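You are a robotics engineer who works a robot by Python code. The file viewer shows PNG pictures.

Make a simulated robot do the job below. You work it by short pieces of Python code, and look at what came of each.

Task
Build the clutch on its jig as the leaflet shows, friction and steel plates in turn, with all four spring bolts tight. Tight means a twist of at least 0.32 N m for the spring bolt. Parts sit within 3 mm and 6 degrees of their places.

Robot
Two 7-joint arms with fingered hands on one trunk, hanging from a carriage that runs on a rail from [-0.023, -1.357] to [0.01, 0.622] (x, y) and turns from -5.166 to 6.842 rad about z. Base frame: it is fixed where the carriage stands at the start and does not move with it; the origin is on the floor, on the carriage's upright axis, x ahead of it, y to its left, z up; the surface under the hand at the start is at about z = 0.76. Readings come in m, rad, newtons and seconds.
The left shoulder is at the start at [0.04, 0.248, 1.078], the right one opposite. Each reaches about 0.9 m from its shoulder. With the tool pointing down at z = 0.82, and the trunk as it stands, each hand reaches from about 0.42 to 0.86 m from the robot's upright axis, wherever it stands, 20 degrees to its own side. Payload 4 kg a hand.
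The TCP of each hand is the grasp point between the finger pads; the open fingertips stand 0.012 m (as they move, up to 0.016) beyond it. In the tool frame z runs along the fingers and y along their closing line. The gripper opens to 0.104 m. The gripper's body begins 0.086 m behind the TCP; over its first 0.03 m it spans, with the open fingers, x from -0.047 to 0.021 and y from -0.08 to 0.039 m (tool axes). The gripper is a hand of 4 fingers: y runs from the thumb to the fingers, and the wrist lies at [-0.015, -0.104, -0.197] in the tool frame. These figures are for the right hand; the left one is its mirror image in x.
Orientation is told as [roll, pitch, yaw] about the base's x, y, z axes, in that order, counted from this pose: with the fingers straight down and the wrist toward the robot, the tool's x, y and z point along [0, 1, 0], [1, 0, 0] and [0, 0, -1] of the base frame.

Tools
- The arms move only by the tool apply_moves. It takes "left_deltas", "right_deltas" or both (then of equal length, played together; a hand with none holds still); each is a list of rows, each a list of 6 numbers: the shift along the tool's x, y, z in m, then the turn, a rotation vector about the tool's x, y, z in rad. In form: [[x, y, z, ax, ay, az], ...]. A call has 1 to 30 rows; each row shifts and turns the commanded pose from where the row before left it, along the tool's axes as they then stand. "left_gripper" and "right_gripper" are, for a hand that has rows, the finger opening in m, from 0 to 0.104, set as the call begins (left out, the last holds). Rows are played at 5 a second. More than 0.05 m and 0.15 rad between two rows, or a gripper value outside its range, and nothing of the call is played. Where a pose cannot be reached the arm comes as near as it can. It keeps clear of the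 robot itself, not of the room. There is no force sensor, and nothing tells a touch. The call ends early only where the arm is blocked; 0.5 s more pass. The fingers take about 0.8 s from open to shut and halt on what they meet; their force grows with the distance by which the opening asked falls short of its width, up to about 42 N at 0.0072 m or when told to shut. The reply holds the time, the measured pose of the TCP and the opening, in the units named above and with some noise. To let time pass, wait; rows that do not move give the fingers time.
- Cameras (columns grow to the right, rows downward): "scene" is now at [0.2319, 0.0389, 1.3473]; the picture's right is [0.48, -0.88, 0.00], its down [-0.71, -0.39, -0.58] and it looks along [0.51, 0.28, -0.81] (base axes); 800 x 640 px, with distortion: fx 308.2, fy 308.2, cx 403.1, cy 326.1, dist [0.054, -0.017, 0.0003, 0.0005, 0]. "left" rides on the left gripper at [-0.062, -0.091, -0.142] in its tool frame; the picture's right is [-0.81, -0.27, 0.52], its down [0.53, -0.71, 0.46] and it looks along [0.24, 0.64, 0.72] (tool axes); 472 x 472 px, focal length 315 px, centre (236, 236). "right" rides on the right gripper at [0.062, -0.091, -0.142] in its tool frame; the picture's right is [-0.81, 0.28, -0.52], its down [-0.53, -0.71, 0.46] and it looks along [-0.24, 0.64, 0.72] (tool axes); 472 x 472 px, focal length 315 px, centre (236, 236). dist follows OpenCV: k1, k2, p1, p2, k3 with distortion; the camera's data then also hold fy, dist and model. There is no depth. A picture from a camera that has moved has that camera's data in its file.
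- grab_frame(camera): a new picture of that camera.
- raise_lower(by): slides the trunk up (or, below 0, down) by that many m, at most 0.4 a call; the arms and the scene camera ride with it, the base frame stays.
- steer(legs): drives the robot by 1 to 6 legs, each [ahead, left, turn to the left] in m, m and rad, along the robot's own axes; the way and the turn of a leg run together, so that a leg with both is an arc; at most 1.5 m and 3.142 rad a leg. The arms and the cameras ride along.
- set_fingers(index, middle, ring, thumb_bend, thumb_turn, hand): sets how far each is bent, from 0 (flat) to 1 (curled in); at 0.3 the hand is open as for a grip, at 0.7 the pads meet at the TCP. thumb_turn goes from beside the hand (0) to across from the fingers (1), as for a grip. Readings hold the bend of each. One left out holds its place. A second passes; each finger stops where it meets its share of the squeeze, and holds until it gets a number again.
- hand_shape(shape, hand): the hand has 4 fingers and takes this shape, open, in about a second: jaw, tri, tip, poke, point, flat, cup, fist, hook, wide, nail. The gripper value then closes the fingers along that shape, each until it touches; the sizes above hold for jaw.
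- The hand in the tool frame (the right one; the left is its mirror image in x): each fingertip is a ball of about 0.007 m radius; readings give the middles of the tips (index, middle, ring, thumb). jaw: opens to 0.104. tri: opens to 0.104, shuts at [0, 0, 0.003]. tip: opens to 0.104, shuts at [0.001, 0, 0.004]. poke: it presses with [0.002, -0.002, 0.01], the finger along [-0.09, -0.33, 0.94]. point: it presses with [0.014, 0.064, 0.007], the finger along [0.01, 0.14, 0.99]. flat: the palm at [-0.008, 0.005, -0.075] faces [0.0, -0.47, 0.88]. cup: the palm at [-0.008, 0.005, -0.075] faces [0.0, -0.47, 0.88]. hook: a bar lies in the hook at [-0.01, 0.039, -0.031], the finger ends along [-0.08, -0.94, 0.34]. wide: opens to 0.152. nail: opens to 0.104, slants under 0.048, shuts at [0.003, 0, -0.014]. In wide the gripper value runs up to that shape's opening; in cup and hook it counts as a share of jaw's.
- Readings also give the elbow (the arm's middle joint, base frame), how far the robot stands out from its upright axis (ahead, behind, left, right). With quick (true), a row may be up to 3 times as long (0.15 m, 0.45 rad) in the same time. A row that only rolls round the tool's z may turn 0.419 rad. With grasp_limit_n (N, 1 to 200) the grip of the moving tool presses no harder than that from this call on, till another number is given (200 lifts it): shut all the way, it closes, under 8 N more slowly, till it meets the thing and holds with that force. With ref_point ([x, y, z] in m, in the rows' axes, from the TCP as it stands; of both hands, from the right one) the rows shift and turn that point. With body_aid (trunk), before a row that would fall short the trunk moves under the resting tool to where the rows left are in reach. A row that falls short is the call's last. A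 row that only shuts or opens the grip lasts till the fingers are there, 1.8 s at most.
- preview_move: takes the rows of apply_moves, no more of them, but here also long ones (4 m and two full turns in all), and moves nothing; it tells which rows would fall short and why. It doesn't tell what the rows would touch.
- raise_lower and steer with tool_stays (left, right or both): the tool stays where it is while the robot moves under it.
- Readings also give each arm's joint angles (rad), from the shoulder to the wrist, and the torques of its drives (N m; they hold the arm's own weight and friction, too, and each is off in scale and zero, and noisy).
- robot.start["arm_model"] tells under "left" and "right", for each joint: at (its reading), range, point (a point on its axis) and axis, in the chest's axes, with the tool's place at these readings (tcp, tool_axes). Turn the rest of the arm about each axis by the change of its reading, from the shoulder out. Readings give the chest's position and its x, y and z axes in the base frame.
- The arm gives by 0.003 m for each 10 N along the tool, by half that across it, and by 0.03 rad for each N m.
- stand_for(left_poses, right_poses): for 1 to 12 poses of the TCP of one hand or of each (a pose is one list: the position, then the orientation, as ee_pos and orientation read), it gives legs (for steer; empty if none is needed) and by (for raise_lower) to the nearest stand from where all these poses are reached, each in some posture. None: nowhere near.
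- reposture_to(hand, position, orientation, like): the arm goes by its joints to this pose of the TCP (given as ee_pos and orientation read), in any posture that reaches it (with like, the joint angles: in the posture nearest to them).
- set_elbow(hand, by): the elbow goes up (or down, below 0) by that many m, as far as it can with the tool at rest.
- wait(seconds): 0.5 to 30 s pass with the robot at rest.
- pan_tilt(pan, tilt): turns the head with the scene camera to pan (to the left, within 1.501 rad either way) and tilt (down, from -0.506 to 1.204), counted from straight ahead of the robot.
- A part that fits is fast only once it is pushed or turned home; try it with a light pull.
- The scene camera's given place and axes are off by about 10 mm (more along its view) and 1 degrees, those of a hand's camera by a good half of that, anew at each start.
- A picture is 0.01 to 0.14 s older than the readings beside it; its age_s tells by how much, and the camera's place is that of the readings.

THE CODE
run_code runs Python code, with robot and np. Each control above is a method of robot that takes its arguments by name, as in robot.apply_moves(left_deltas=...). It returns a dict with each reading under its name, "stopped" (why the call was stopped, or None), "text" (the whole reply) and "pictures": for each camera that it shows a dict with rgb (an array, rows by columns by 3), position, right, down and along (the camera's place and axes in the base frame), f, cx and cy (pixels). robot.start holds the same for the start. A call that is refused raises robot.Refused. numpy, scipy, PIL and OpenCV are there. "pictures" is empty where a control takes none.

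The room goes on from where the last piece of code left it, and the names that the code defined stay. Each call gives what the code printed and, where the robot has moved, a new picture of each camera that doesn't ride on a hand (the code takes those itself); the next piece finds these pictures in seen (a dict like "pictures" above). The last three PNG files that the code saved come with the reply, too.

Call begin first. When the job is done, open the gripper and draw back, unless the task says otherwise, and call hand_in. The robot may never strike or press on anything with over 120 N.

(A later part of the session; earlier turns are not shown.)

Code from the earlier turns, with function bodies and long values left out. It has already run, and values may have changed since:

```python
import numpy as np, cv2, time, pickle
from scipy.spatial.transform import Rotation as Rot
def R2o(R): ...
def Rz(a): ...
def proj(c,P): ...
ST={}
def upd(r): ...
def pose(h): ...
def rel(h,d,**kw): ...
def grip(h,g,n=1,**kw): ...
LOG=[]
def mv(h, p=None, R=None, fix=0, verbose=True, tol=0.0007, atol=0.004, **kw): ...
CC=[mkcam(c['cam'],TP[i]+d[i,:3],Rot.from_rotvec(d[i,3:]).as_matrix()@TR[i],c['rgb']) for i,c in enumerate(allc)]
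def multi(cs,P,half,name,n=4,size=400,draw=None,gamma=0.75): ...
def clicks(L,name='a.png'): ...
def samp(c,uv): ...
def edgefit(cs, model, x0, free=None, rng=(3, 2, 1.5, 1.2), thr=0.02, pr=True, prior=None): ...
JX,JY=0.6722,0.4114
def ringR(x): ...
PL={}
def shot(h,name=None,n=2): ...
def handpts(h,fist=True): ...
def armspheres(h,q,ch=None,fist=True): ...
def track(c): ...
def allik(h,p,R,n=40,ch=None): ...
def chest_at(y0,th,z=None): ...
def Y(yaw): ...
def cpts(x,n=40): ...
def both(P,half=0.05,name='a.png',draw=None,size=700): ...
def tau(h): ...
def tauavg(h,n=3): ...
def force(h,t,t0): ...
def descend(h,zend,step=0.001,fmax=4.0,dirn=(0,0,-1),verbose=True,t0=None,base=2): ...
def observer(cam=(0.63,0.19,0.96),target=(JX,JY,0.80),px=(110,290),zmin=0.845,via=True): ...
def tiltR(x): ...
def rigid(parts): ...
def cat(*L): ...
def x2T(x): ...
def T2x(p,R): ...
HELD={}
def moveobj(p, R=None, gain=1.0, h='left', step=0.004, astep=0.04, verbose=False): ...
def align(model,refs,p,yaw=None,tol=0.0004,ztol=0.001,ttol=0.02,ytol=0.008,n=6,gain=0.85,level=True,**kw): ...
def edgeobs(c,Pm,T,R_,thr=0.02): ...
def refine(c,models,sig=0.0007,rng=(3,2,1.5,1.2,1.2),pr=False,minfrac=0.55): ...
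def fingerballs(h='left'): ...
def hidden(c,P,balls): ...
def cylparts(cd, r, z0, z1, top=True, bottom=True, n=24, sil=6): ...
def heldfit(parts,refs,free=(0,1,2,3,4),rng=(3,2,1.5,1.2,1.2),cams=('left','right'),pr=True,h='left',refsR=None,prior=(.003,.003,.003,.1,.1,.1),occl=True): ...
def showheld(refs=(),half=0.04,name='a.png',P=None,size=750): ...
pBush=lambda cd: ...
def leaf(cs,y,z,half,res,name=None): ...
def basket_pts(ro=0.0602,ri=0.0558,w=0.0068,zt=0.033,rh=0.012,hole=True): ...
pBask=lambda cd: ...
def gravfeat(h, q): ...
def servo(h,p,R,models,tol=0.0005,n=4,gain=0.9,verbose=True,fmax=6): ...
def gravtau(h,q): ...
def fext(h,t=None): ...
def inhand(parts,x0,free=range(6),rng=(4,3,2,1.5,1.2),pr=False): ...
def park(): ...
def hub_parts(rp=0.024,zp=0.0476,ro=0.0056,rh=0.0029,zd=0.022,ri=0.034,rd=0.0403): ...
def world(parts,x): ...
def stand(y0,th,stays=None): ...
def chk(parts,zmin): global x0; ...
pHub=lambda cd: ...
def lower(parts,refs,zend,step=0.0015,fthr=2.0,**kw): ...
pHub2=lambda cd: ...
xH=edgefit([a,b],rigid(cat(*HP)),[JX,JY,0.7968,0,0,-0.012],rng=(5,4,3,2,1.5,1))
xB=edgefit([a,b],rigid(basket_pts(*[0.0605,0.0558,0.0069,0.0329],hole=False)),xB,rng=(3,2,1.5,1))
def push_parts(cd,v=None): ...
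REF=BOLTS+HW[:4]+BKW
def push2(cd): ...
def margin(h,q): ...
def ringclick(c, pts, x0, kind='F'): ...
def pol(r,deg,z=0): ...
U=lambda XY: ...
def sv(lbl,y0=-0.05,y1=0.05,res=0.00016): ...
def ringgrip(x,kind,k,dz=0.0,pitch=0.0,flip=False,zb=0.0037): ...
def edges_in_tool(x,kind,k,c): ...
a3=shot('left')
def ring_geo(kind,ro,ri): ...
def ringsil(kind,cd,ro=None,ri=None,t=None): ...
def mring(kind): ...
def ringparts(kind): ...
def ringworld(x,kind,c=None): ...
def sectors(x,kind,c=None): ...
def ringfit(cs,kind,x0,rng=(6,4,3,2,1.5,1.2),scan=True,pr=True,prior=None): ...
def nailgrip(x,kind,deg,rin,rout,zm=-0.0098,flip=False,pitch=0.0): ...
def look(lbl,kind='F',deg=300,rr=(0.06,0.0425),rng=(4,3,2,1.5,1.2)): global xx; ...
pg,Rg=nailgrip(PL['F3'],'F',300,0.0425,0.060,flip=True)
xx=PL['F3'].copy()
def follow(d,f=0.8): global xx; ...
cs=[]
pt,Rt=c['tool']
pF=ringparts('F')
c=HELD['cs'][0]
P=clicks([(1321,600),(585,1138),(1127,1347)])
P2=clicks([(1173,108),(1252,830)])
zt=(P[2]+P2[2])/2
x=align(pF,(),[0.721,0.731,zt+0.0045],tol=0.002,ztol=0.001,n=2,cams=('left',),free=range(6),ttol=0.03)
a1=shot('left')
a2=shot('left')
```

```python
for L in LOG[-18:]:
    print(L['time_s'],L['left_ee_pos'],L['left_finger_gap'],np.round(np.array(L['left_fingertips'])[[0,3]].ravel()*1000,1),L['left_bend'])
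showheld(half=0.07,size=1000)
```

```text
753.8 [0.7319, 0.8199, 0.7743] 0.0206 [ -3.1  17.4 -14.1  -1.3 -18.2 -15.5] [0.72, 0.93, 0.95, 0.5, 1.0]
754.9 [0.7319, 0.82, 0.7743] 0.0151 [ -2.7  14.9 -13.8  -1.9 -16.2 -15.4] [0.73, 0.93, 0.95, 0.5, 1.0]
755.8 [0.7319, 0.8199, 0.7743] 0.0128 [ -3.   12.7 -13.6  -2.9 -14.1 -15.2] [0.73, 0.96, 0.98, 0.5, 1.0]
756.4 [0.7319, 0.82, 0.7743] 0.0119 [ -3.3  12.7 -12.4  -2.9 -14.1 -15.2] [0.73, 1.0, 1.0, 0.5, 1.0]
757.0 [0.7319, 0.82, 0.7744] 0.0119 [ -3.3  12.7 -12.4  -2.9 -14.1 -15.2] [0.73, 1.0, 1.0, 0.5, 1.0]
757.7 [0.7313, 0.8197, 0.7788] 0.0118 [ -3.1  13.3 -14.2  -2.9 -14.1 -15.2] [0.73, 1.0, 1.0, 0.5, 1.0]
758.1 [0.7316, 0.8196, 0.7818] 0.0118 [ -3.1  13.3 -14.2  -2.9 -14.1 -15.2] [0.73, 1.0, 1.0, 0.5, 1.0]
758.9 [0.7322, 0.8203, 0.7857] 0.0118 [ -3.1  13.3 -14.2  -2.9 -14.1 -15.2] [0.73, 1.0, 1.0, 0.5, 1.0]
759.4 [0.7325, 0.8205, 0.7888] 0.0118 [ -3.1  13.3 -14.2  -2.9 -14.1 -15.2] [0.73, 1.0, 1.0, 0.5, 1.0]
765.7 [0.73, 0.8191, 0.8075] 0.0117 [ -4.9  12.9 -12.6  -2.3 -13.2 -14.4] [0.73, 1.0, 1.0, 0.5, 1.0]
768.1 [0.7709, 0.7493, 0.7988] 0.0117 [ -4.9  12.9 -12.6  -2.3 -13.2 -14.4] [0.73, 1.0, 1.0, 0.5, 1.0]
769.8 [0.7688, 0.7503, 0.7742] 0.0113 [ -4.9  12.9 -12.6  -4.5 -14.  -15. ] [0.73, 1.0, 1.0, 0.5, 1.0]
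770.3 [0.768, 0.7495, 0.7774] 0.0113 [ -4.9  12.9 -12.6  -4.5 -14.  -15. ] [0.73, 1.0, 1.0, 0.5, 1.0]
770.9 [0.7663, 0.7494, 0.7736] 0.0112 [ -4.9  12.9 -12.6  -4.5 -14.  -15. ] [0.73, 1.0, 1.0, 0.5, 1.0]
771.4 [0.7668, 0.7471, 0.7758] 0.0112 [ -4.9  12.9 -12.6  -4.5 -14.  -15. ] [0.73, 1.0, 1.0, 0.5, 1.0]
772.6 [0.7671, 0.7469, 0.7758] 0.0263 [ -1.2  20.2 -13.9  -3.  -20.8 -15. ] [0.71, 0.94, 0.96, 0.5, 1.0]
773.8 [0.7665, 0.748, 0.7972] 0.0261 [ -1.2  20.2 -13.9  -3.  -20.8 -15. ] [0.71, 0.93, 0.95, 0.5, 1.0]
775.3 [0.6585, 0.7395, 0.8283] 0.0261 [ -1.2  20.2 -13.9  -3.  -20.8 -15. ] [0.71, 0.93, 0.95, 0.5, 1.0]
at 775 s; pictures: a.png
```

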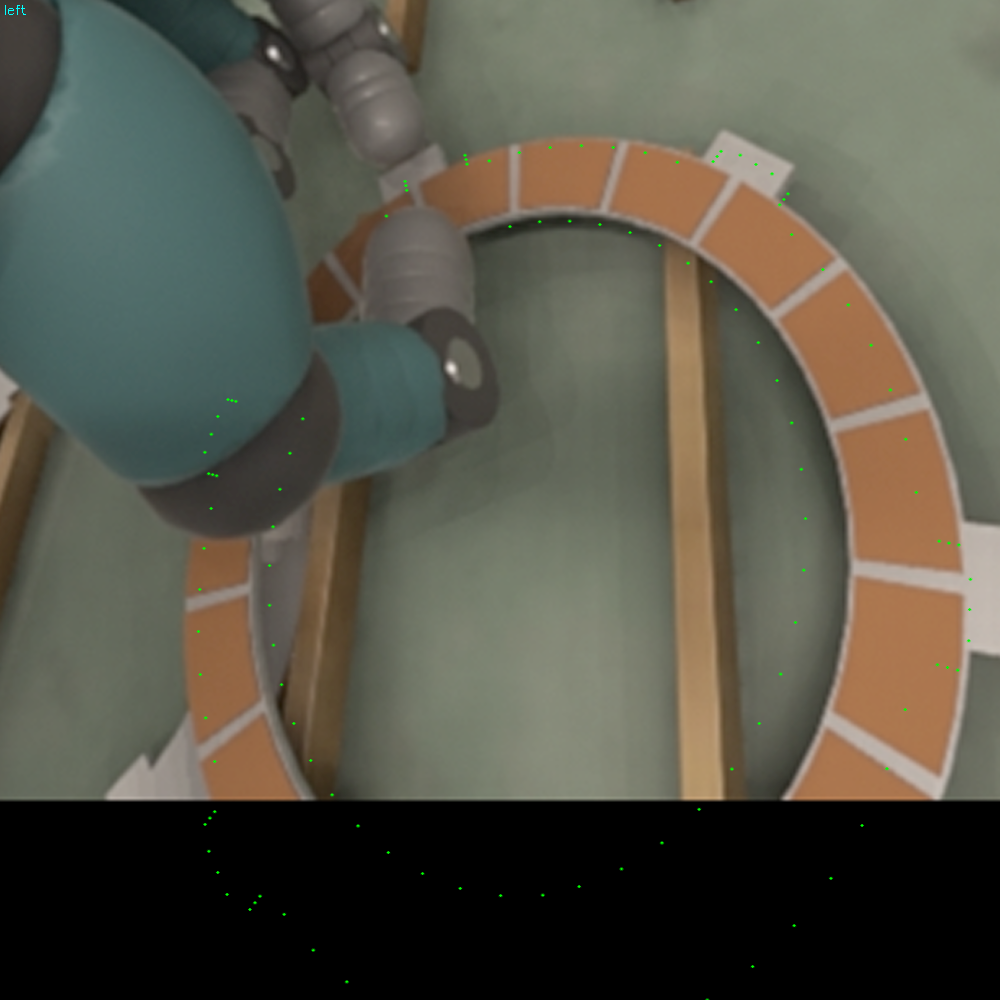

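```python
lib17='''
def ringscore(cs,kind,x,vis=None):
    s=0
    for c in cs:
        W,T=mring(kind)(x,c); uv=proj(c,W); t=proj(c,W+T*1e-4)-uv; t/=np.linalg.norm(t,axis=1,keepdims=True); n=np.stack([-t[:,1],t[:,0]],1)
        k=(uv.min(1)>2)&(uv.max(1)<469)
        g=np.linalg.norm(samp(c,uv+n*1.0)-samp(c,uv-n*1.0),axis=-1); g2=np.linalg.norm(samp(c,uv+t*1.0)-samp(c,uv-t*1.0),axis=-1)
        s+=(np.clip(g-g2,0,0.10)*k).sum()
    return s
def ringtrack(cs,kind,x0,pivot=None,wide=True):
    # search about the pinch point for the best start, then fit
    p,R=x2T(x0); starts=[x0]
    if pivot is not None and wide:
        cand=[]
        for a in np.arange(-0.15,0.151,0.015):
            for b in (-0.06,-0.03,0,0.03,0.06):
                for d in (-0.06,-0.03,0,0.03,0.06):
                    Q=Rot.from_rotvec([b,d,a]).as_matrix(); y=T2x(pivot+Q@(p-pivot),Q@R); y[5]=x0[5]+(y[5]-x0[5]+np.pi)%(2*np.pi)-np.pi
                    cand.append((ringscore(cs,kind,y),y))
        cand.sort(key=lambda t:-t[0]); starts+=[cand[0][1],cand[3][1]]
    best=None
    for s in starts:
        y=edgefit(cs,mring(kind),s,free=range(6),rng=(3,2,1.5,1.2),pr=False,prior=[.002]*3+[.05]*3); sc=ringscore(cs,kind,y)
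        if best is None or sc>best[0]: best=(sc,y)
    return best[1],best[0]
RG={}
def rlook(lbl='',cams=('left',),refs=(),wide=True,held=True,pr=True):
    kind=RG['kind']; cs_=[refine(shot(k),refs) if refs else shot(k) for k in cams]; pt,Rt=cs_[0]['tool']
    x0=T2x(pt+Rt@HELD['T'][0],Rt@HELD['T'][1]) if held else HELD['x']
    x,sc=ringtrack(cs_,kind,x0,pt+Rt@np.array([-0.003,0,-0.008]),wide)
    p,R=x2T(x); HELD['T']=(Rt.T@(p-pt),Rt.T@R); HELD['cs']=cs_; HELD['x']=x
    for c in cs_: c['pts']=ringsil(kind,R.T@(c['position']-p))
    E=np.round([Rt.T@(p+R@pol(r,RG['deg'],-0.0008)-pt)*1000 for r in RG['rr']],1); RG['E']=E
    if pr: print(lbl,'gap',ST['left_finger_gap'],'tips',np.round(np.array(ST['left_fingertips'])[[0,3]].ravel()*1000,1),'edges',E.ravel(),'x',np.round(x,4),'sc %.1f'%sc,'F',np.round(fext('left'),1))
    return x
def nailapproach(name,deg,rin,rout,zm=-0.0088,pre=0.011,flip=False,cams=None):
    kind=name[0]; RG.update(kind=kind,deg=deg,rr=(rout,rin),name=name); w=rout-rin
    pg,Rg=nailgrip(PL[name],kind,deg,rin,rout,zm=zm,flip=flip)
    mv('left',pg+[0,0,0.05],Rg,verbose=False,grip=w+pre,grasp_limit_n=5); a1=shot('left')
    mv('left',pg+[0,0,0.018],Rg,step=0.015,verbose=False); a2=shot('left')
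    PL[name]=ringfit([a1,a2]+list(cams or []),kind,PL[name],scan=False,rng=(3,2),prior=[.002]*3+[.05]*3)
    pg,Rg=nailgrip(PL[name],kind,deg,rin,rout,zm=zm,flip=flip); M=sectors(PL[name],kind); RG['pg']=(pg,Rg); print(pg,R2o(Rg))
    servo('left',pg+[0,0,0.008],Rg,M,tol=0.001,n=2,gain=0.7,verbose=False)
    servo('left',pg,Rg,M,tol=0.0007,n=4,gain=0.6,fmax=3.5)
    HELD['x']=PL[name].copy(); return rlook('open',held=False,wide=False)
def nailclose(lim=12):
    w=RG['rr'][0]-RG['rr'][1]
    for g,l in ((w+0.0025,5),(w-0.0025,5),(w-0.0065,5),(max(0,w-0.0105),7)):
        grip('left',g,n=2,verbose=False,grasp_limit_n=l); rlook('%.4f'%g,wide=False)
    grip('left',0.0,n=2,verbose=False,grasp_limit_n=lim); return rlook('shut',wide=False)
'''
open('lib17.py','w').write(lib17);exec(lib17)
x=nailapproach('F3',90,0.0425,0.0551,cams=[a1,a2])
showheld(half=0.07,size=900)
```

```text
fit [ 0.7176  0.7269  0.7776 -0.0054 -0.0077  1.4068] n 443 med 0.43
[0.6704 0.7369 0.7676] [-0.0041 -0.0085 -0.164 ]
  servo err mm [-0.7  0.   9. ] mrad [-3. -4. -1.] F [ 0.5 -0.3 -0.5]
  servo err mm [-0.5 -0.6  4.3] mrad [-2. -4. -3.] F [-0.7 -0.   0.5]
  servo err mm [0.4 0.2 1.4] mrad [-2. -5. -2.] F [-0.6 -0.2  0.3]
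  servo err mm [0.4 0.3 1.2] mrad [-2. -5. -2.] F [ 0.3 -0.2 -0.1]
  servo err mm [0.2 0.5 0.4] mrad [-2. -5. -1.] F [-0.5  0.   0.3]
open gap 0.0234 tips [ -3.5  19.2 -13.5  -0.9 -20.2 -14.6] edges [-2.9 -7.2 -8.9 -2.8  5.4 -8.7] x [ 0.7175  0.7263  0.7776 -0.0062 -0.0023  1.4087] sc 8.0 F [-0.5  0.   0.3]
at 781 s; pictures: scene, a.png
```

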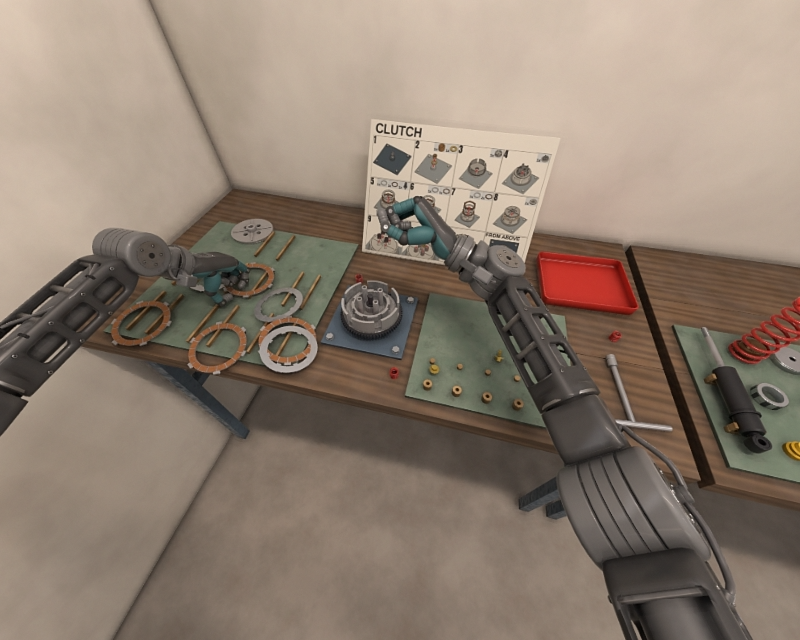

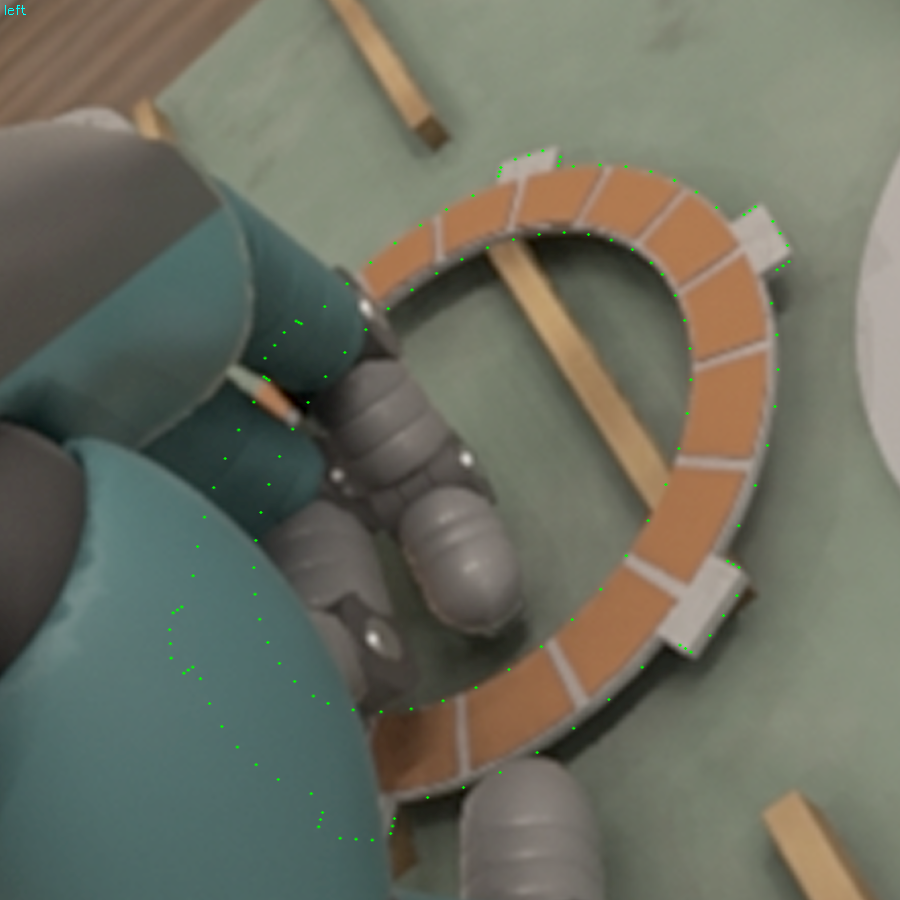

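```python
x=nailclose(10)
def naillift(n=3,d=0.004):
    for i in range(n):
        rel('left',[0,0,d],verbose=False); rlook('up')
        if abs(RG['E'][:,2]+8).max()>3.5 or ST['left_finger_gap']<0.002: raise RuntimeError('plate lost')
naillift()
for i in range(2):
    upd(robot.wait(seconds=2)); rlook('wait')
showheld(half=0.07,size=900)
```

```text
0.0151 gap 0.0149 tips [ -3.1  15.6 -13.4  -2.1 -15.7 -15.1] edges [-2.7 -7.4 -9.2 -2.7  5.2 -9.1] x [ 0.7172  0.7263  0.7778 -0.008  -0.0009  1.4066] sc 7.8 F [ 0.1  0.1 -0.2]
0.0101 gap 0.0101 tips [ -2.6  11.7 -14.1  -2.6 -13.3 -14.2] edges [-2.9 -5.9 -9.2 -2.8  6.7 -9.1] x [ 0.7187  0.7261  0.778  -0.003  -0.0023  1.4113] sc 7.8 F [-0.2 -0.2  0.3]
0.0061 gap 0.0085 tips [ -2.3  10.9 -13.4  -2.7  -9.8 -16.3] edges [-2.9 -5.7 -8.7 -2.6  6.9 -8.6] x [ 0.7188  0.7279  0.7784 -0.0036 -0.0011  1.4293] sc 7.9 F [ 0.1 -0.3  1.9]
0.0021 gap 0.0082 tips [ -3.6  11.4 -13.8  -2.7  -9.8 -16.3] edges [-3.3 -6.1 -8.9 -2.8  6.5 -8.8] x [ 0.7183  0.7283  0.778  -0.0066  0.0006  1.4385] sc 7.9 F [ 0.6 -0.1  2.1]
shut gap 0.0081 tips [ -2.9  10.3 -13.3  -2.7  -9.8 -16.3] edges [-3.  -5.8 -8.6 -2.5  6.8 -8.6] x [ 0.7185  0.7284  0.7779 -0.0048 -0.0052  1.439 ] sc 7.9 F [ 0.3 -0.3  2.5]
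up gap 0.0071 tips [ -3.9  10.2 -14.1  -2.6 -11.  -15.8] edges [-3.2 -6.5 -8.7 -2.5  6.  -8.2] x [ 0.7179  0.7273  0.7802 -0.0106  0.0324  1.4574] sc 7.6 F [ 0.2 -0.1  0.1]
up gap 0.0075 tips [ -3.1   9.9 -13.9  -2.6 -11.  -15.8] edges [-3.4 -6.7 -9.  -2.3  5.8 -8.1] x [ 0.7173  0.7288  0.7824 -0.053   0.0629  1.4961] sc 7.6 F [-0.1  0.1 -0.1]
up gap 0.0075 tips [ -3.1   9.9 -13.9  -2.6 -11.  -15.8] edges [-2.9 -5.8 -8.  -1.9  6.7 -7. ] x [ 0.7188  0.7285  0.7842 -0.0705  0.0731  1.4901] sc 7.4 F [ 0.2 -0.  -0. ]
wait gap 0.0075 tips [ -3.1   9.9 -13.9  -2.6 -11.  -15.8] edges [-3.  -5.9 -8.2 -1.9  6.6 -7.1] x [ 0.7187  0.7285  0.7839 -0.0725  0.0758  1.4916] sc 7.5 F [ 0.1 -0.1 -0.3]
wait gap 0.0075 tips [ -2.9  10.8 -14.   -1.9 -11.  -15.7] edges [-2.6 -6.6 -9.2 -2.1  6.  -7.9] x [ 0.7177  0.7265  0.784  -0.0498  0.094   1.4463] sc 8.1 F [ 0.   0.  -0.4]
at 793 s; pictures: scene, a.png
```

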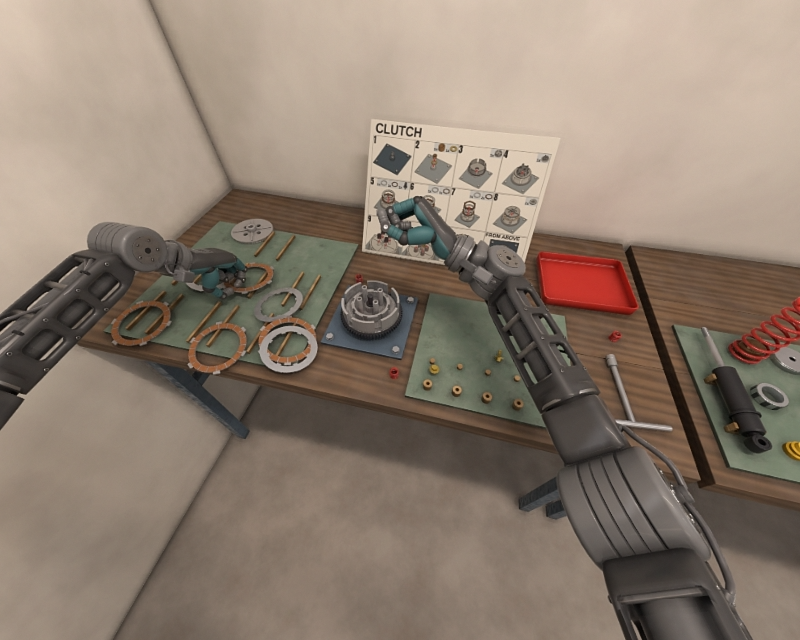

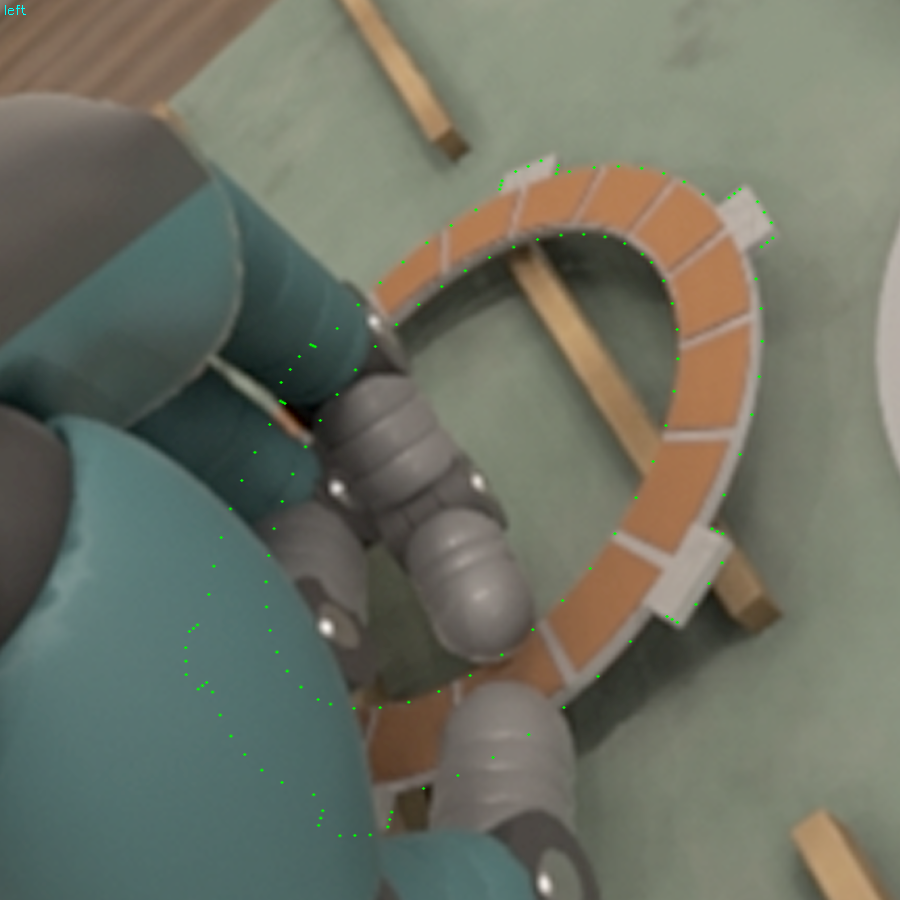

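```python
naillift(2)
for i in range(8):
    upd(robot.wait(seconds=0.7)); rlook('wait')
showheld(half=0.07,size=900)
```

```text
up gap 0.0075 tips [ -2.9  10.8 -14.   -1.9 -11.  -15.7] edges [-2.1 -6.1 -8.6 -1.7  6.4 -7. ] x [ 0.7182  0.7269  0.7864 -0.0904  0.1202  1.4347] sc 7.8 F [ 0.8 -0.3 -0.8]
up gap 0.0077 tips [ -4.6  10.3 -14.3  -1.9 -11.  -15.7] edges [-2.8 -6.7 -9.  -2.3  5.9 -8. ] x [ 0.7177  0.7284  0.7933 -0.1069  0.0864  1.449 ] sc 7.4 F [-0.6 -0.1  0.4]
wait gap 0.0077 tips [ -4.6  10.3 -14.3  -1.9 -11.  -15.7] edges [-2.8 -6.7 -9.  -2.2  5.9 -8.1] x [ 0.7178  0.7284  0.7937 -0.1133  0.0785  1.4494] sc 7.4 F [-0.2 -0.1  0.1]
wait gap 0.0077 tips [ -4.6  10.3 -14.3  -1.9 -11.  -15.7] edges [-2.7 -6.6 -8.9 -2.2  5.9 -8. ] x [ 0.7179  0.7283  0.7936 -0.1127  0.0772  1.4492] sc 7.4 F [ 0.1  0.  -0.4]
wait gap 0.0077 tips [ -4.6  10.3 -14.3  -1.9 -11.  -15.7] edges [-2.8 -6.9 -9.3 -2.3  5.6 -8.3] x [ 0.7175  0.7284  0.7939 -0.1145  0.0795  1.4499] sc 7.5 F [-0.1 -0.1 -0.2]
wait gap 0.0077 tips [ -4.6  10.3 -14.3  -1.9 -11.  -15.7] edges [-2.7 -6.8 -9.1 -2.2  5.7 -8.1] x [ 0.7176  0.7283  0.7937 -0.1168  0.0793  1.4483] sc 7.4 F [ 0.1  0.  -0.3]
wait gap 0.0077 tips [ -4.6  10.3 -14.3  -1.9 -11.  -15.7] edges [-2.8 -6.9 -9.2 -2.3  5.6 -8.3] x [ 0.7175  0.7283  0.7938 -0.1171  0.08    1.4489] sc 7.4 F [ 0.  -0.  -0.4]
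wait gap 0.0076 tips [ -3.3  11.3 -13.9  -3.6 -10.7 -16. ] edges [ -3.3  -6.9 -10.4  -2.3   5.5  -8.4] x [ 0.7173  0.73    0.7905 -0.1223  0.158   1.4932] sc 7.0 F [ 0.1 -0.2 -0.4]
wait gap 0.0075 tips [ -3.   10.4 -13.4  -4.  -11.1 -15. ] edges [-2.7 -5.4 -8.7 -1.9  7.  -6.6] x [ 0.7187  0.7296  0.7886 -0.1302  0.1637  1.4816] sc 7.8 F [ 0.  -0.1 -0.1]
wait gap 0.0075 tips [ -3.   10.4 -13.4  -4.  -11.1 -15. ] edges [-2.8 -5.4 -8.7 -2.   7.  -6.6] x [ 0.7188  0.7295  0.7886 -0.1304  0.1638  1.4832] sc 7.8 F [-0.1 -0.1 -0.1]
at 800 s; pictures: scene, a.png
```

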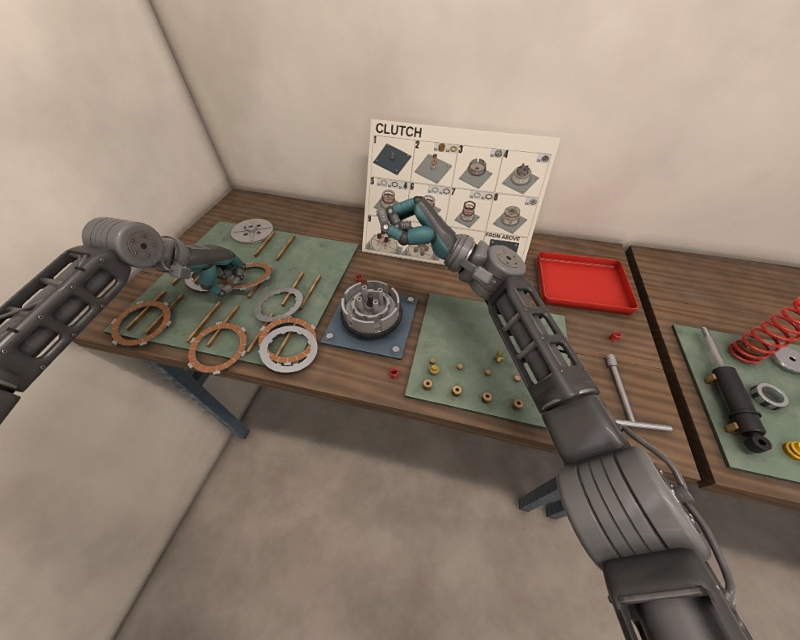

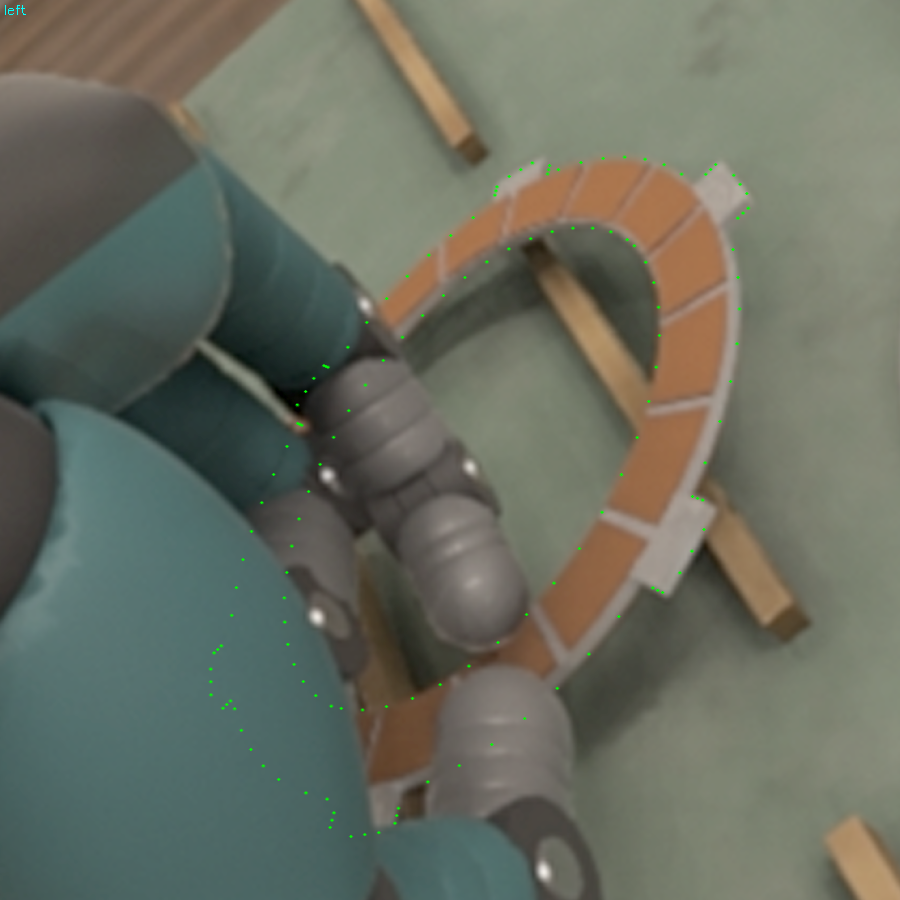

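```python
for i in range(5):
    rel('left',[0,0,-0.0038],verbose=False); rlook('dn')
for l in (16,25,200):
    grip('left',0.0,n=2,verbose=False,grasp_limit_n=l); rlook('lim %d'%l)
showheld(half=0.07,size=900)
```

```text
dn gap 0.0075 tips [ -1.9  10.8 -14.   -4.  -11.1 -15. ] edges [-2.8 -5.5 -8.3 -2.   7.  -6.7] x [ 0.7184  0.7296  0.787  -0.126   0.1327  1.4793] sc 7.5 F [-0.7 -0.3  0.5]
dn gap 0.007 tips [ -1.9  10.8 -14.   -4.  -11.1 -15. ] edges [-3.  -5.6 -8.1 -2.1  6.9 -7. ] x [ 0.7184  0.7293  0.7848 -0.103   0.0841  1.4831] sc 7.5 F [ 0.3 -0.3  0.3]
dn gap 0.007 tips [ -1.9  10.8 -14.   -4.  -11.1 -15. ] edges [-3.2 -6.1 -8.5 -2.2  6.5 -7.8] x [ 0.7165  0.7277  0.7828 -0.0715  0.0544  1.4828] sc 7.6 F [-0.3 -0.2 -0.1]
dn gap 0.0071 tips [ -1.9  10.8 -14.   -4.  -11.1 -15. ] edges [-3.4 -6.1 -8.4 -2.3  6.5 -7.9] x [ 0.7174  0.7274  0.78   -0.0295  0.024   1.4911] sc 7.8 F [-0.8  0.   0.8]
dn gap 0.0071 tips [ -1.9  10.8 -14.   -4.  -11.1 -15. ] edges [-3.1 -5.8 -7.9 -2.1  6.8 -7.8] x [ 0.7186  0.7281  0.778  -0.0061 -0.0041  1.4853] sc 7.5 F [-0.1  0.1  0.1]
lim 16 gap 0.007 tips [ -3.8  10.3 -13.7  -2.6 -11.  -15. ] edges [-2.7 -6.1 -8.1 -2.   6.4 -7.9] x [ 0.718   0.727   0.7781 -0.0071 -0.0028  1.4598] sc 7.7 F [ 0.2  0.  -0.1]
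lim 25 gap 0.0063 tips [ -3.7   9.7 -14.3  -3.5 -11.2 -15. ] edges [-3.  -6.5 -8.3 -3.1  6.1 -8.2] x [ 0.7171  0.7233  0.7784 -0.0041 -0.0017  1.3943] sc 7.8 F [ 0.1 -0.1  0.2]
lim 200 gap 0.0055 tips [ -4.1   9.4 -13.2  -3.5 -11.2 -15. ] edges [-3.1 -6.5 -8.3 -2.3  6.1 -8.1] x [ 0.7179  0.7272  0.7785 -0.0032 -0.0016  1.4644] sc 7.4 F [-0.6  0.1  2.2]
at 805 s; pictures: scene, a.png
```

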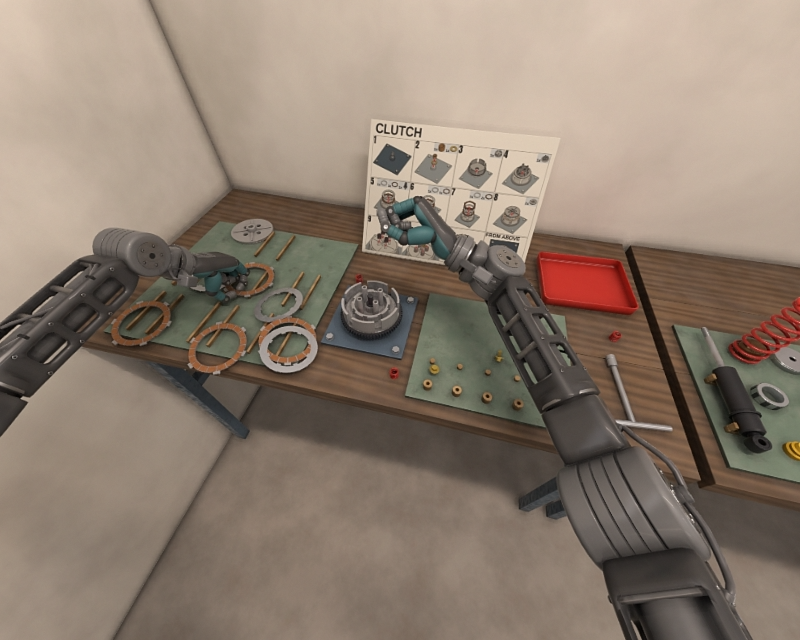

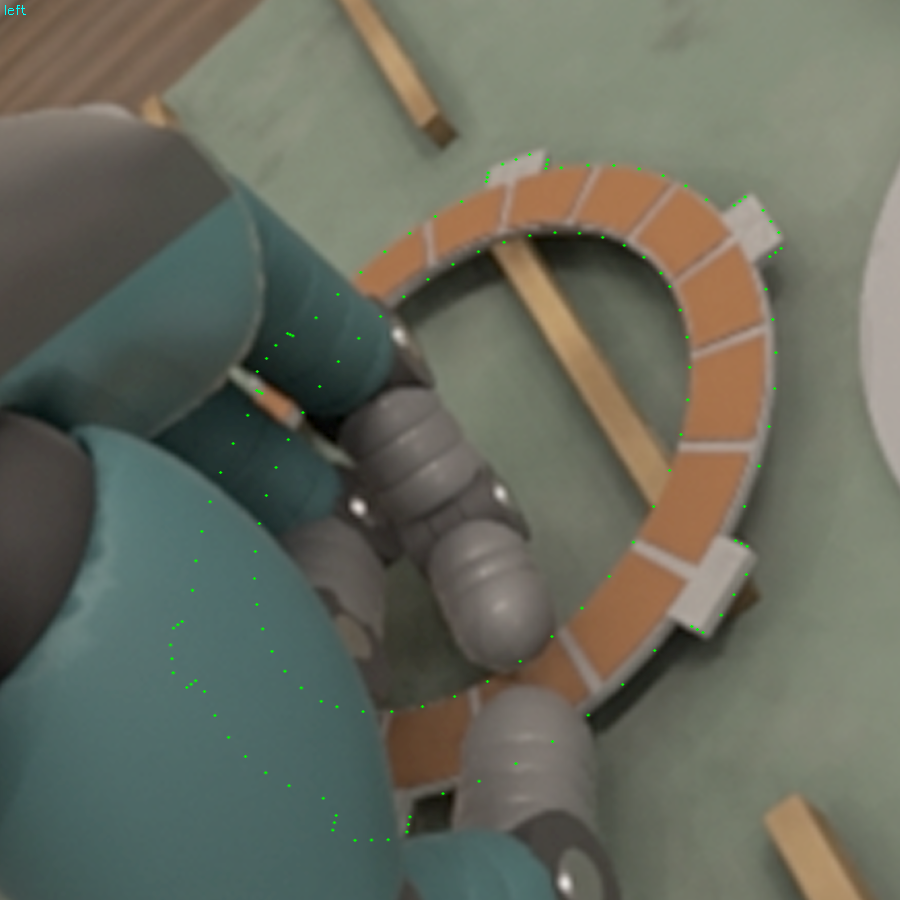

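```python
naillift(5)
for i in range(10):
    upd(robot.wait(seconds=1.0)); rlook('wait')
showheld(half=0.07,size=900)
```

```text
up gap 0.0048 tips [ -2.8  10.2 -13.2  -2.8 -10.  -14.8] edges [-3.  -6.5 -8.4 -2.1  6.1 -8. ] x [ 0.7174  0.7293  0.7789 -0.0074  0.0158  1.4786] sc 7.8 F [ 0.3 -0.1 -0.5]
up gap 0.0047 tips [ -3.5   9.7 -12.8  -3.1 -10.8 -14.3] edges [-3.  -6.2 -8.3 -2.6  6.4 -7.6] x [ 0.7171  0.7255  0.7829 -0.0202  0.0443  1.4355] sc 8.0 F [ 0.6  0.2 -0.5]
up gap 0.0047 tips [ -3.5   9.7 -12.8  -3.1 -10.8 -14.3] edges [-2.6 -5.7 -7.5 -2.   6.9 -6.9] x [ 0.7181  0.7267  0.7855 -0.0191  0.0423  1.4464] sc 7.4 F [ 1.   0.  -0.9]
up gap 0.0047 tips [ -3.5   9.7 -12.8  -3.1 -10.8 -14.3] edges [-2.6 -5.6 -7.7 -2.1  6.9 -7. ] x [ 0.7194  0.7284  0.7894 -0.0192  0.0448  1.4476] sc 7.1 F [ 1.  -0.1 -1. ]
up gap 0.0047 tips [ -3.5   9.7 -12.8  -3.1 -10.8 -14.3] edges [-2.7 -5.6 -7.7 -2.1  6.9 -7. ] x [ 0.7187  0.7279  0.7945 -0.0162  0.0446  1.4494] sc 7.0 F [ 0.1 -0.1 -0.3]
wait gap 0.0047 tips [ -3.5   9.7 -12.8  -3.1 -10.8 -14.3] edges [-2.7 -5.6 -7.6 -2.1  7.  -6.9] x [ 0.7187  0.7278  0.7941 -0.0177  0.045   1.4494] sc 7.0 F [-0.2  0.2 -0. ]
wait gap 0.0047 tips [ -3.5   9.7 -12.8  -3.1 -10.8 -14.3] edges [-2.5 -5.4 -7.3 -2.   7.2 -6.6] x [ 0.7189  0.7277  0.7939 -0.0223  0.0446  1.4452] sc 7.0 F [ 0.2  0.1 -0.5]
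wait gap 0.0047 tips [ -3.5   9.7 -12.8  -3.1 -10.8 -14.3] edges [-2.6 -5.4 -7.4 -2.1  7.1 -6.7] x [ 0.7188  0.7278  0.794  -0.018   0.0439  1.4479] sc 7.0 F [-0.  -0.1 -0.1]
wait gap 0.0047 tips [ -3.5   9.7 -12.8  -3.1 -10.8 -14.3] edges [-2.7 -5.7 -7.7 -2.2  6.9 -7. ] x [ 0.7186  0.7278  0.7943 -0.0152  0.0439  1.4506] sc 7.0 F [ 0.  -0.  -0.2]
wait gap 0.0047 tips [ -3.5   9.7 -12.8  -3.1 -10.8 -14.3] edges [-2.7 -5.7 -7.7 -2.2  6.9 -7. ] x [ 0.7186  0.7278  0.7942 -0.0178  0.0454  1.45  ] sc 7.0 F [-0.3 -0.   0.1]
wait gap 0.0047 tips [ -3.5   9.7 -12.8  -3.1 -10.8 -14.3] edges [-2.7 -5.7 -7.7 -2.2  6.9 -7. ] x [ 0.7186  0.7278  0.7943 -0.0158  0.0447  1.4504] sc 7.0 F [ 0.3 -0.1 -0.4]
wait gap 0.0047 tips [ -3.5   9.7 -12.8  -3.1 -10.8 -14.3] edges [-2.6 -5.6 -7.5 -2.1  7.  -6.8] x [ 0.7187  0.7278  0.7941 -0.0207  0.045   1.4477] sc 7.0 F [-0.2 -0.1 -0.1]
wait gap 0.0048 tips [ -3.   10.1 -12.9  -3.1 -10.8 -14.3] edges [-2.9 -5.8 -7.6 -1.8  6.8 -7.1] x [ 0.7187  0.7301  0.7949 -0.0143  0.0297  1.4944] sc 7.1 F [-0.2 -0.  -0. ]
wait gap 0.0048 tips [ -3.   10.1 -12.9  -3.1 -10.8 -14.3] edges [-3.  -5.8 -7.6 -1.8  6.7 -7.1] x [ 0.7187  0.7301  0.795  -0.0146  0.0287  1.4968] sc 7.0 F [ 0.2 -0.1 -0. ]
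wait gap 0.0048 tips [ -3.   10.1 -12.9  -3.1 -10.8 -14.3] edges [-3.  -5.7 -7.5 -1.8  6.8 -7. ] x [ 0.7188  0.7301  0.7949 -0.0165  0.0292  1.4959] sc 7.0 F [-0.1 -0.2 -0.3]
at 818 s; pictures: scene, a.png
```

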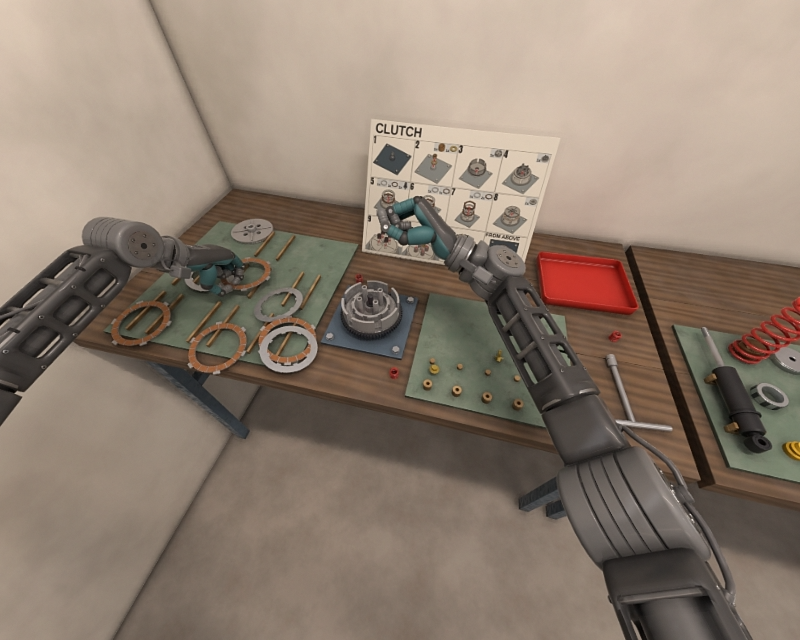

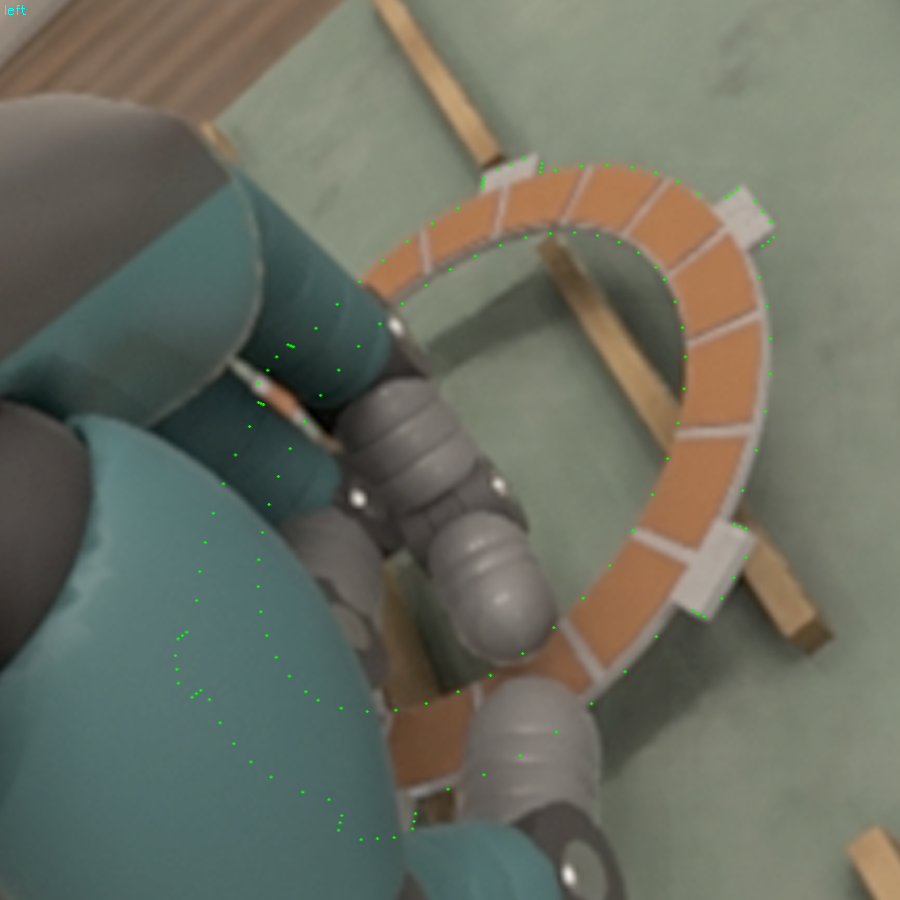

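```python
mv('right',pose('right')[0]+[0,-0.09,-0.02],verbose=False)
observer(cam=(0.645,0.20,0.95),via=False)
rel('left',[0,0,0.085],step=0.015,verbose=False); x=rlook('up')
print(xB,xH)
# tabs to slots: ring yaw = basket yaw
moveobj([JX,JY+0.02,0.875],Rz(xB[5] if len(xB)>5 else 1.566),step=0.02)
x=rlook('over',cams=('left','right'))
showheld(REF,half=0.085,P=[JX,JY,0.85],size=900)
```

```text
look p [0.7281 0.321  0.8397] o [ 0.6004 -0.393   0.7654] cam [0.6446 0.1999 0.9502] px [110. 290.] q [ 1.29 -0.01 -0.8   0.45  1.84 -1.01 -0.66] cost 0.0
right p [0.7266 0.321  0.8413] o [ 0.604 -0.395  0.762] gap 0.0001 err mm [-1.5 -0.   1.6] mrad [ 4.  1. -2.] t 820.8
up gap 0.0048 tips [ -3.   10.1 -12.9  -2.4 -10.1 -15.7] edges [-7.  -4.9 -7.5 -3.6  7.2 -6.5] x [0.7178 0.7357 0.8781 0.0203 0.0718 1.6792] sc 4.3 F [ 0.4 -0.3 -1. ]
[ 0.6728  0.4117  0.7924 -0.0012  0.0002  1.566 ] [ 0.6718  0.4115  0.7976  0.0008 -0.0012 -0.0196]
over gap 0.0048 tips [ -3.   10.1 -12.9  -2.7 -11.3 -14.4] edges [-9.8 -5.3 -9.  -6.   6.6 -7.9] x [ 0.6695  0.4311  0.8749 -0.0168  0.02    1.5953] sc 13.1 F [-0.   0.3 -0.2]
at 826 s; pictures: scene, a.png
```

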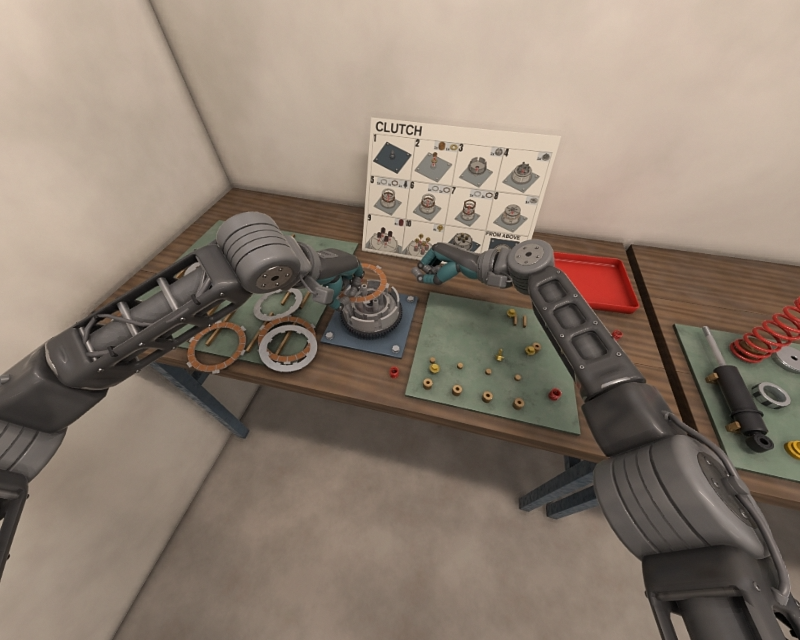

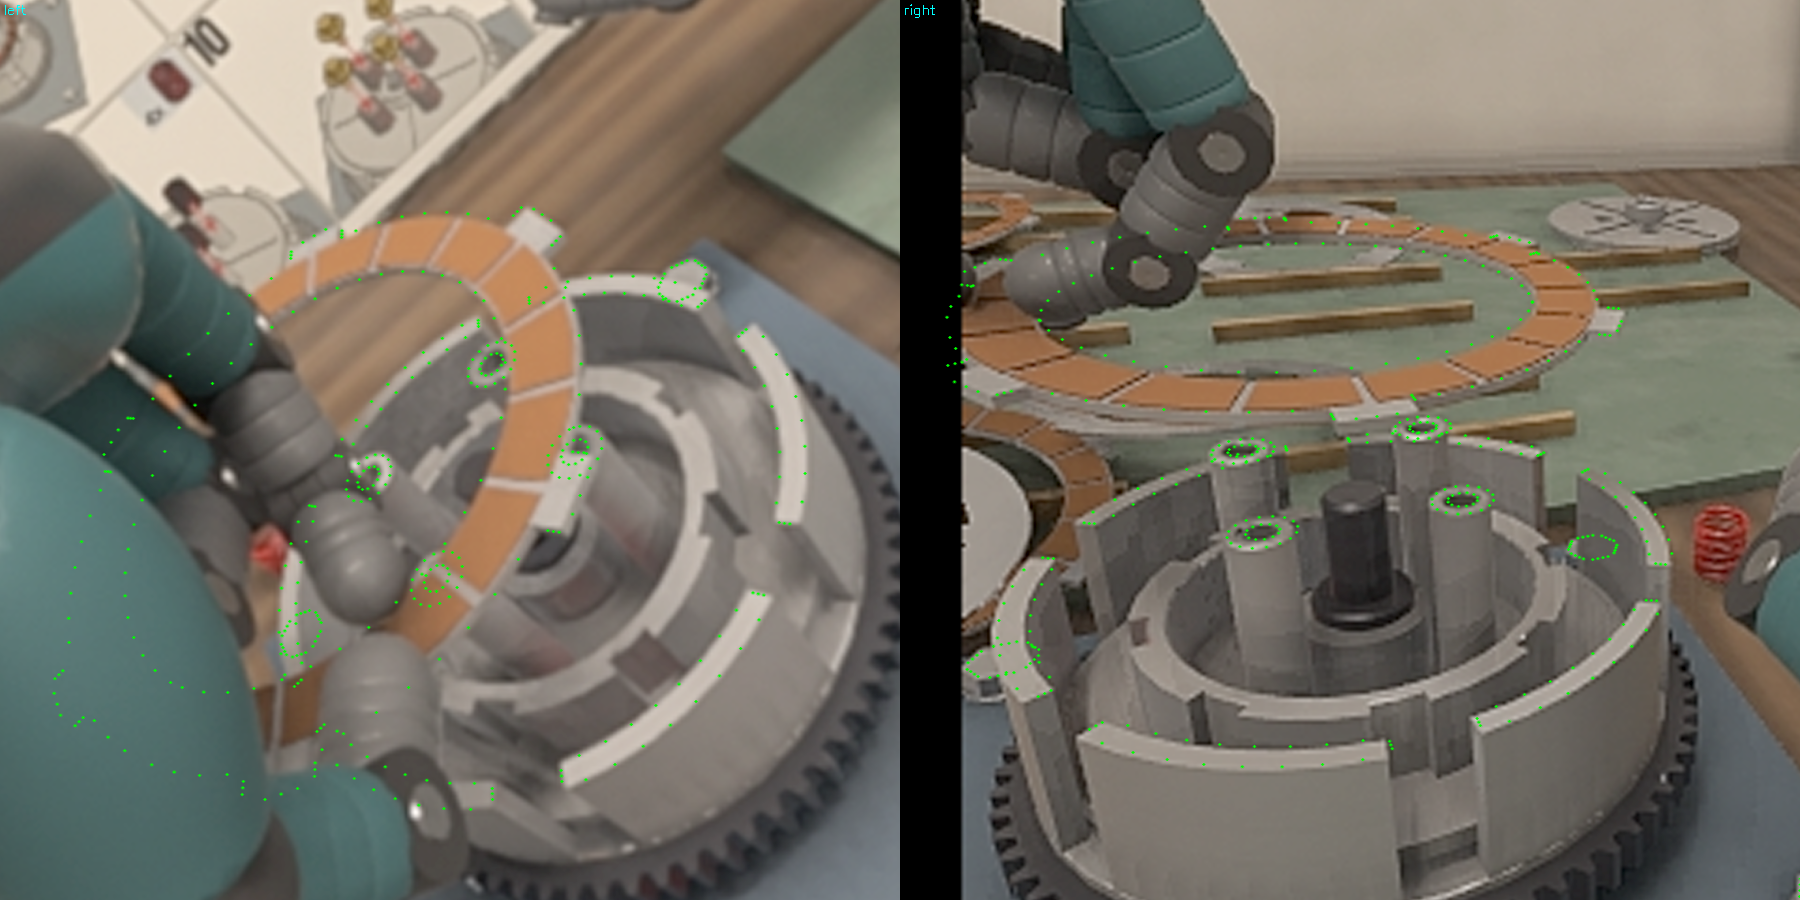

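```python
cL,cR=HELD['cs']; pt,Rt=cL['tool']; print('tool',pt,R2o(Rt),'inhand',HELD['T'][0])
multi([('L',cL),('R',cR)],pt+Rt@[0,0.025,-0.025],0.035,'a.png',n=2,size=900)
```

```text
tool [0.6229 0.4373 0.8665] [-0.0154 -0.0809 -0.2795] inhand [ 0.0068  0.0471 -0.0047]
at 826 s; pictures: a.png
```

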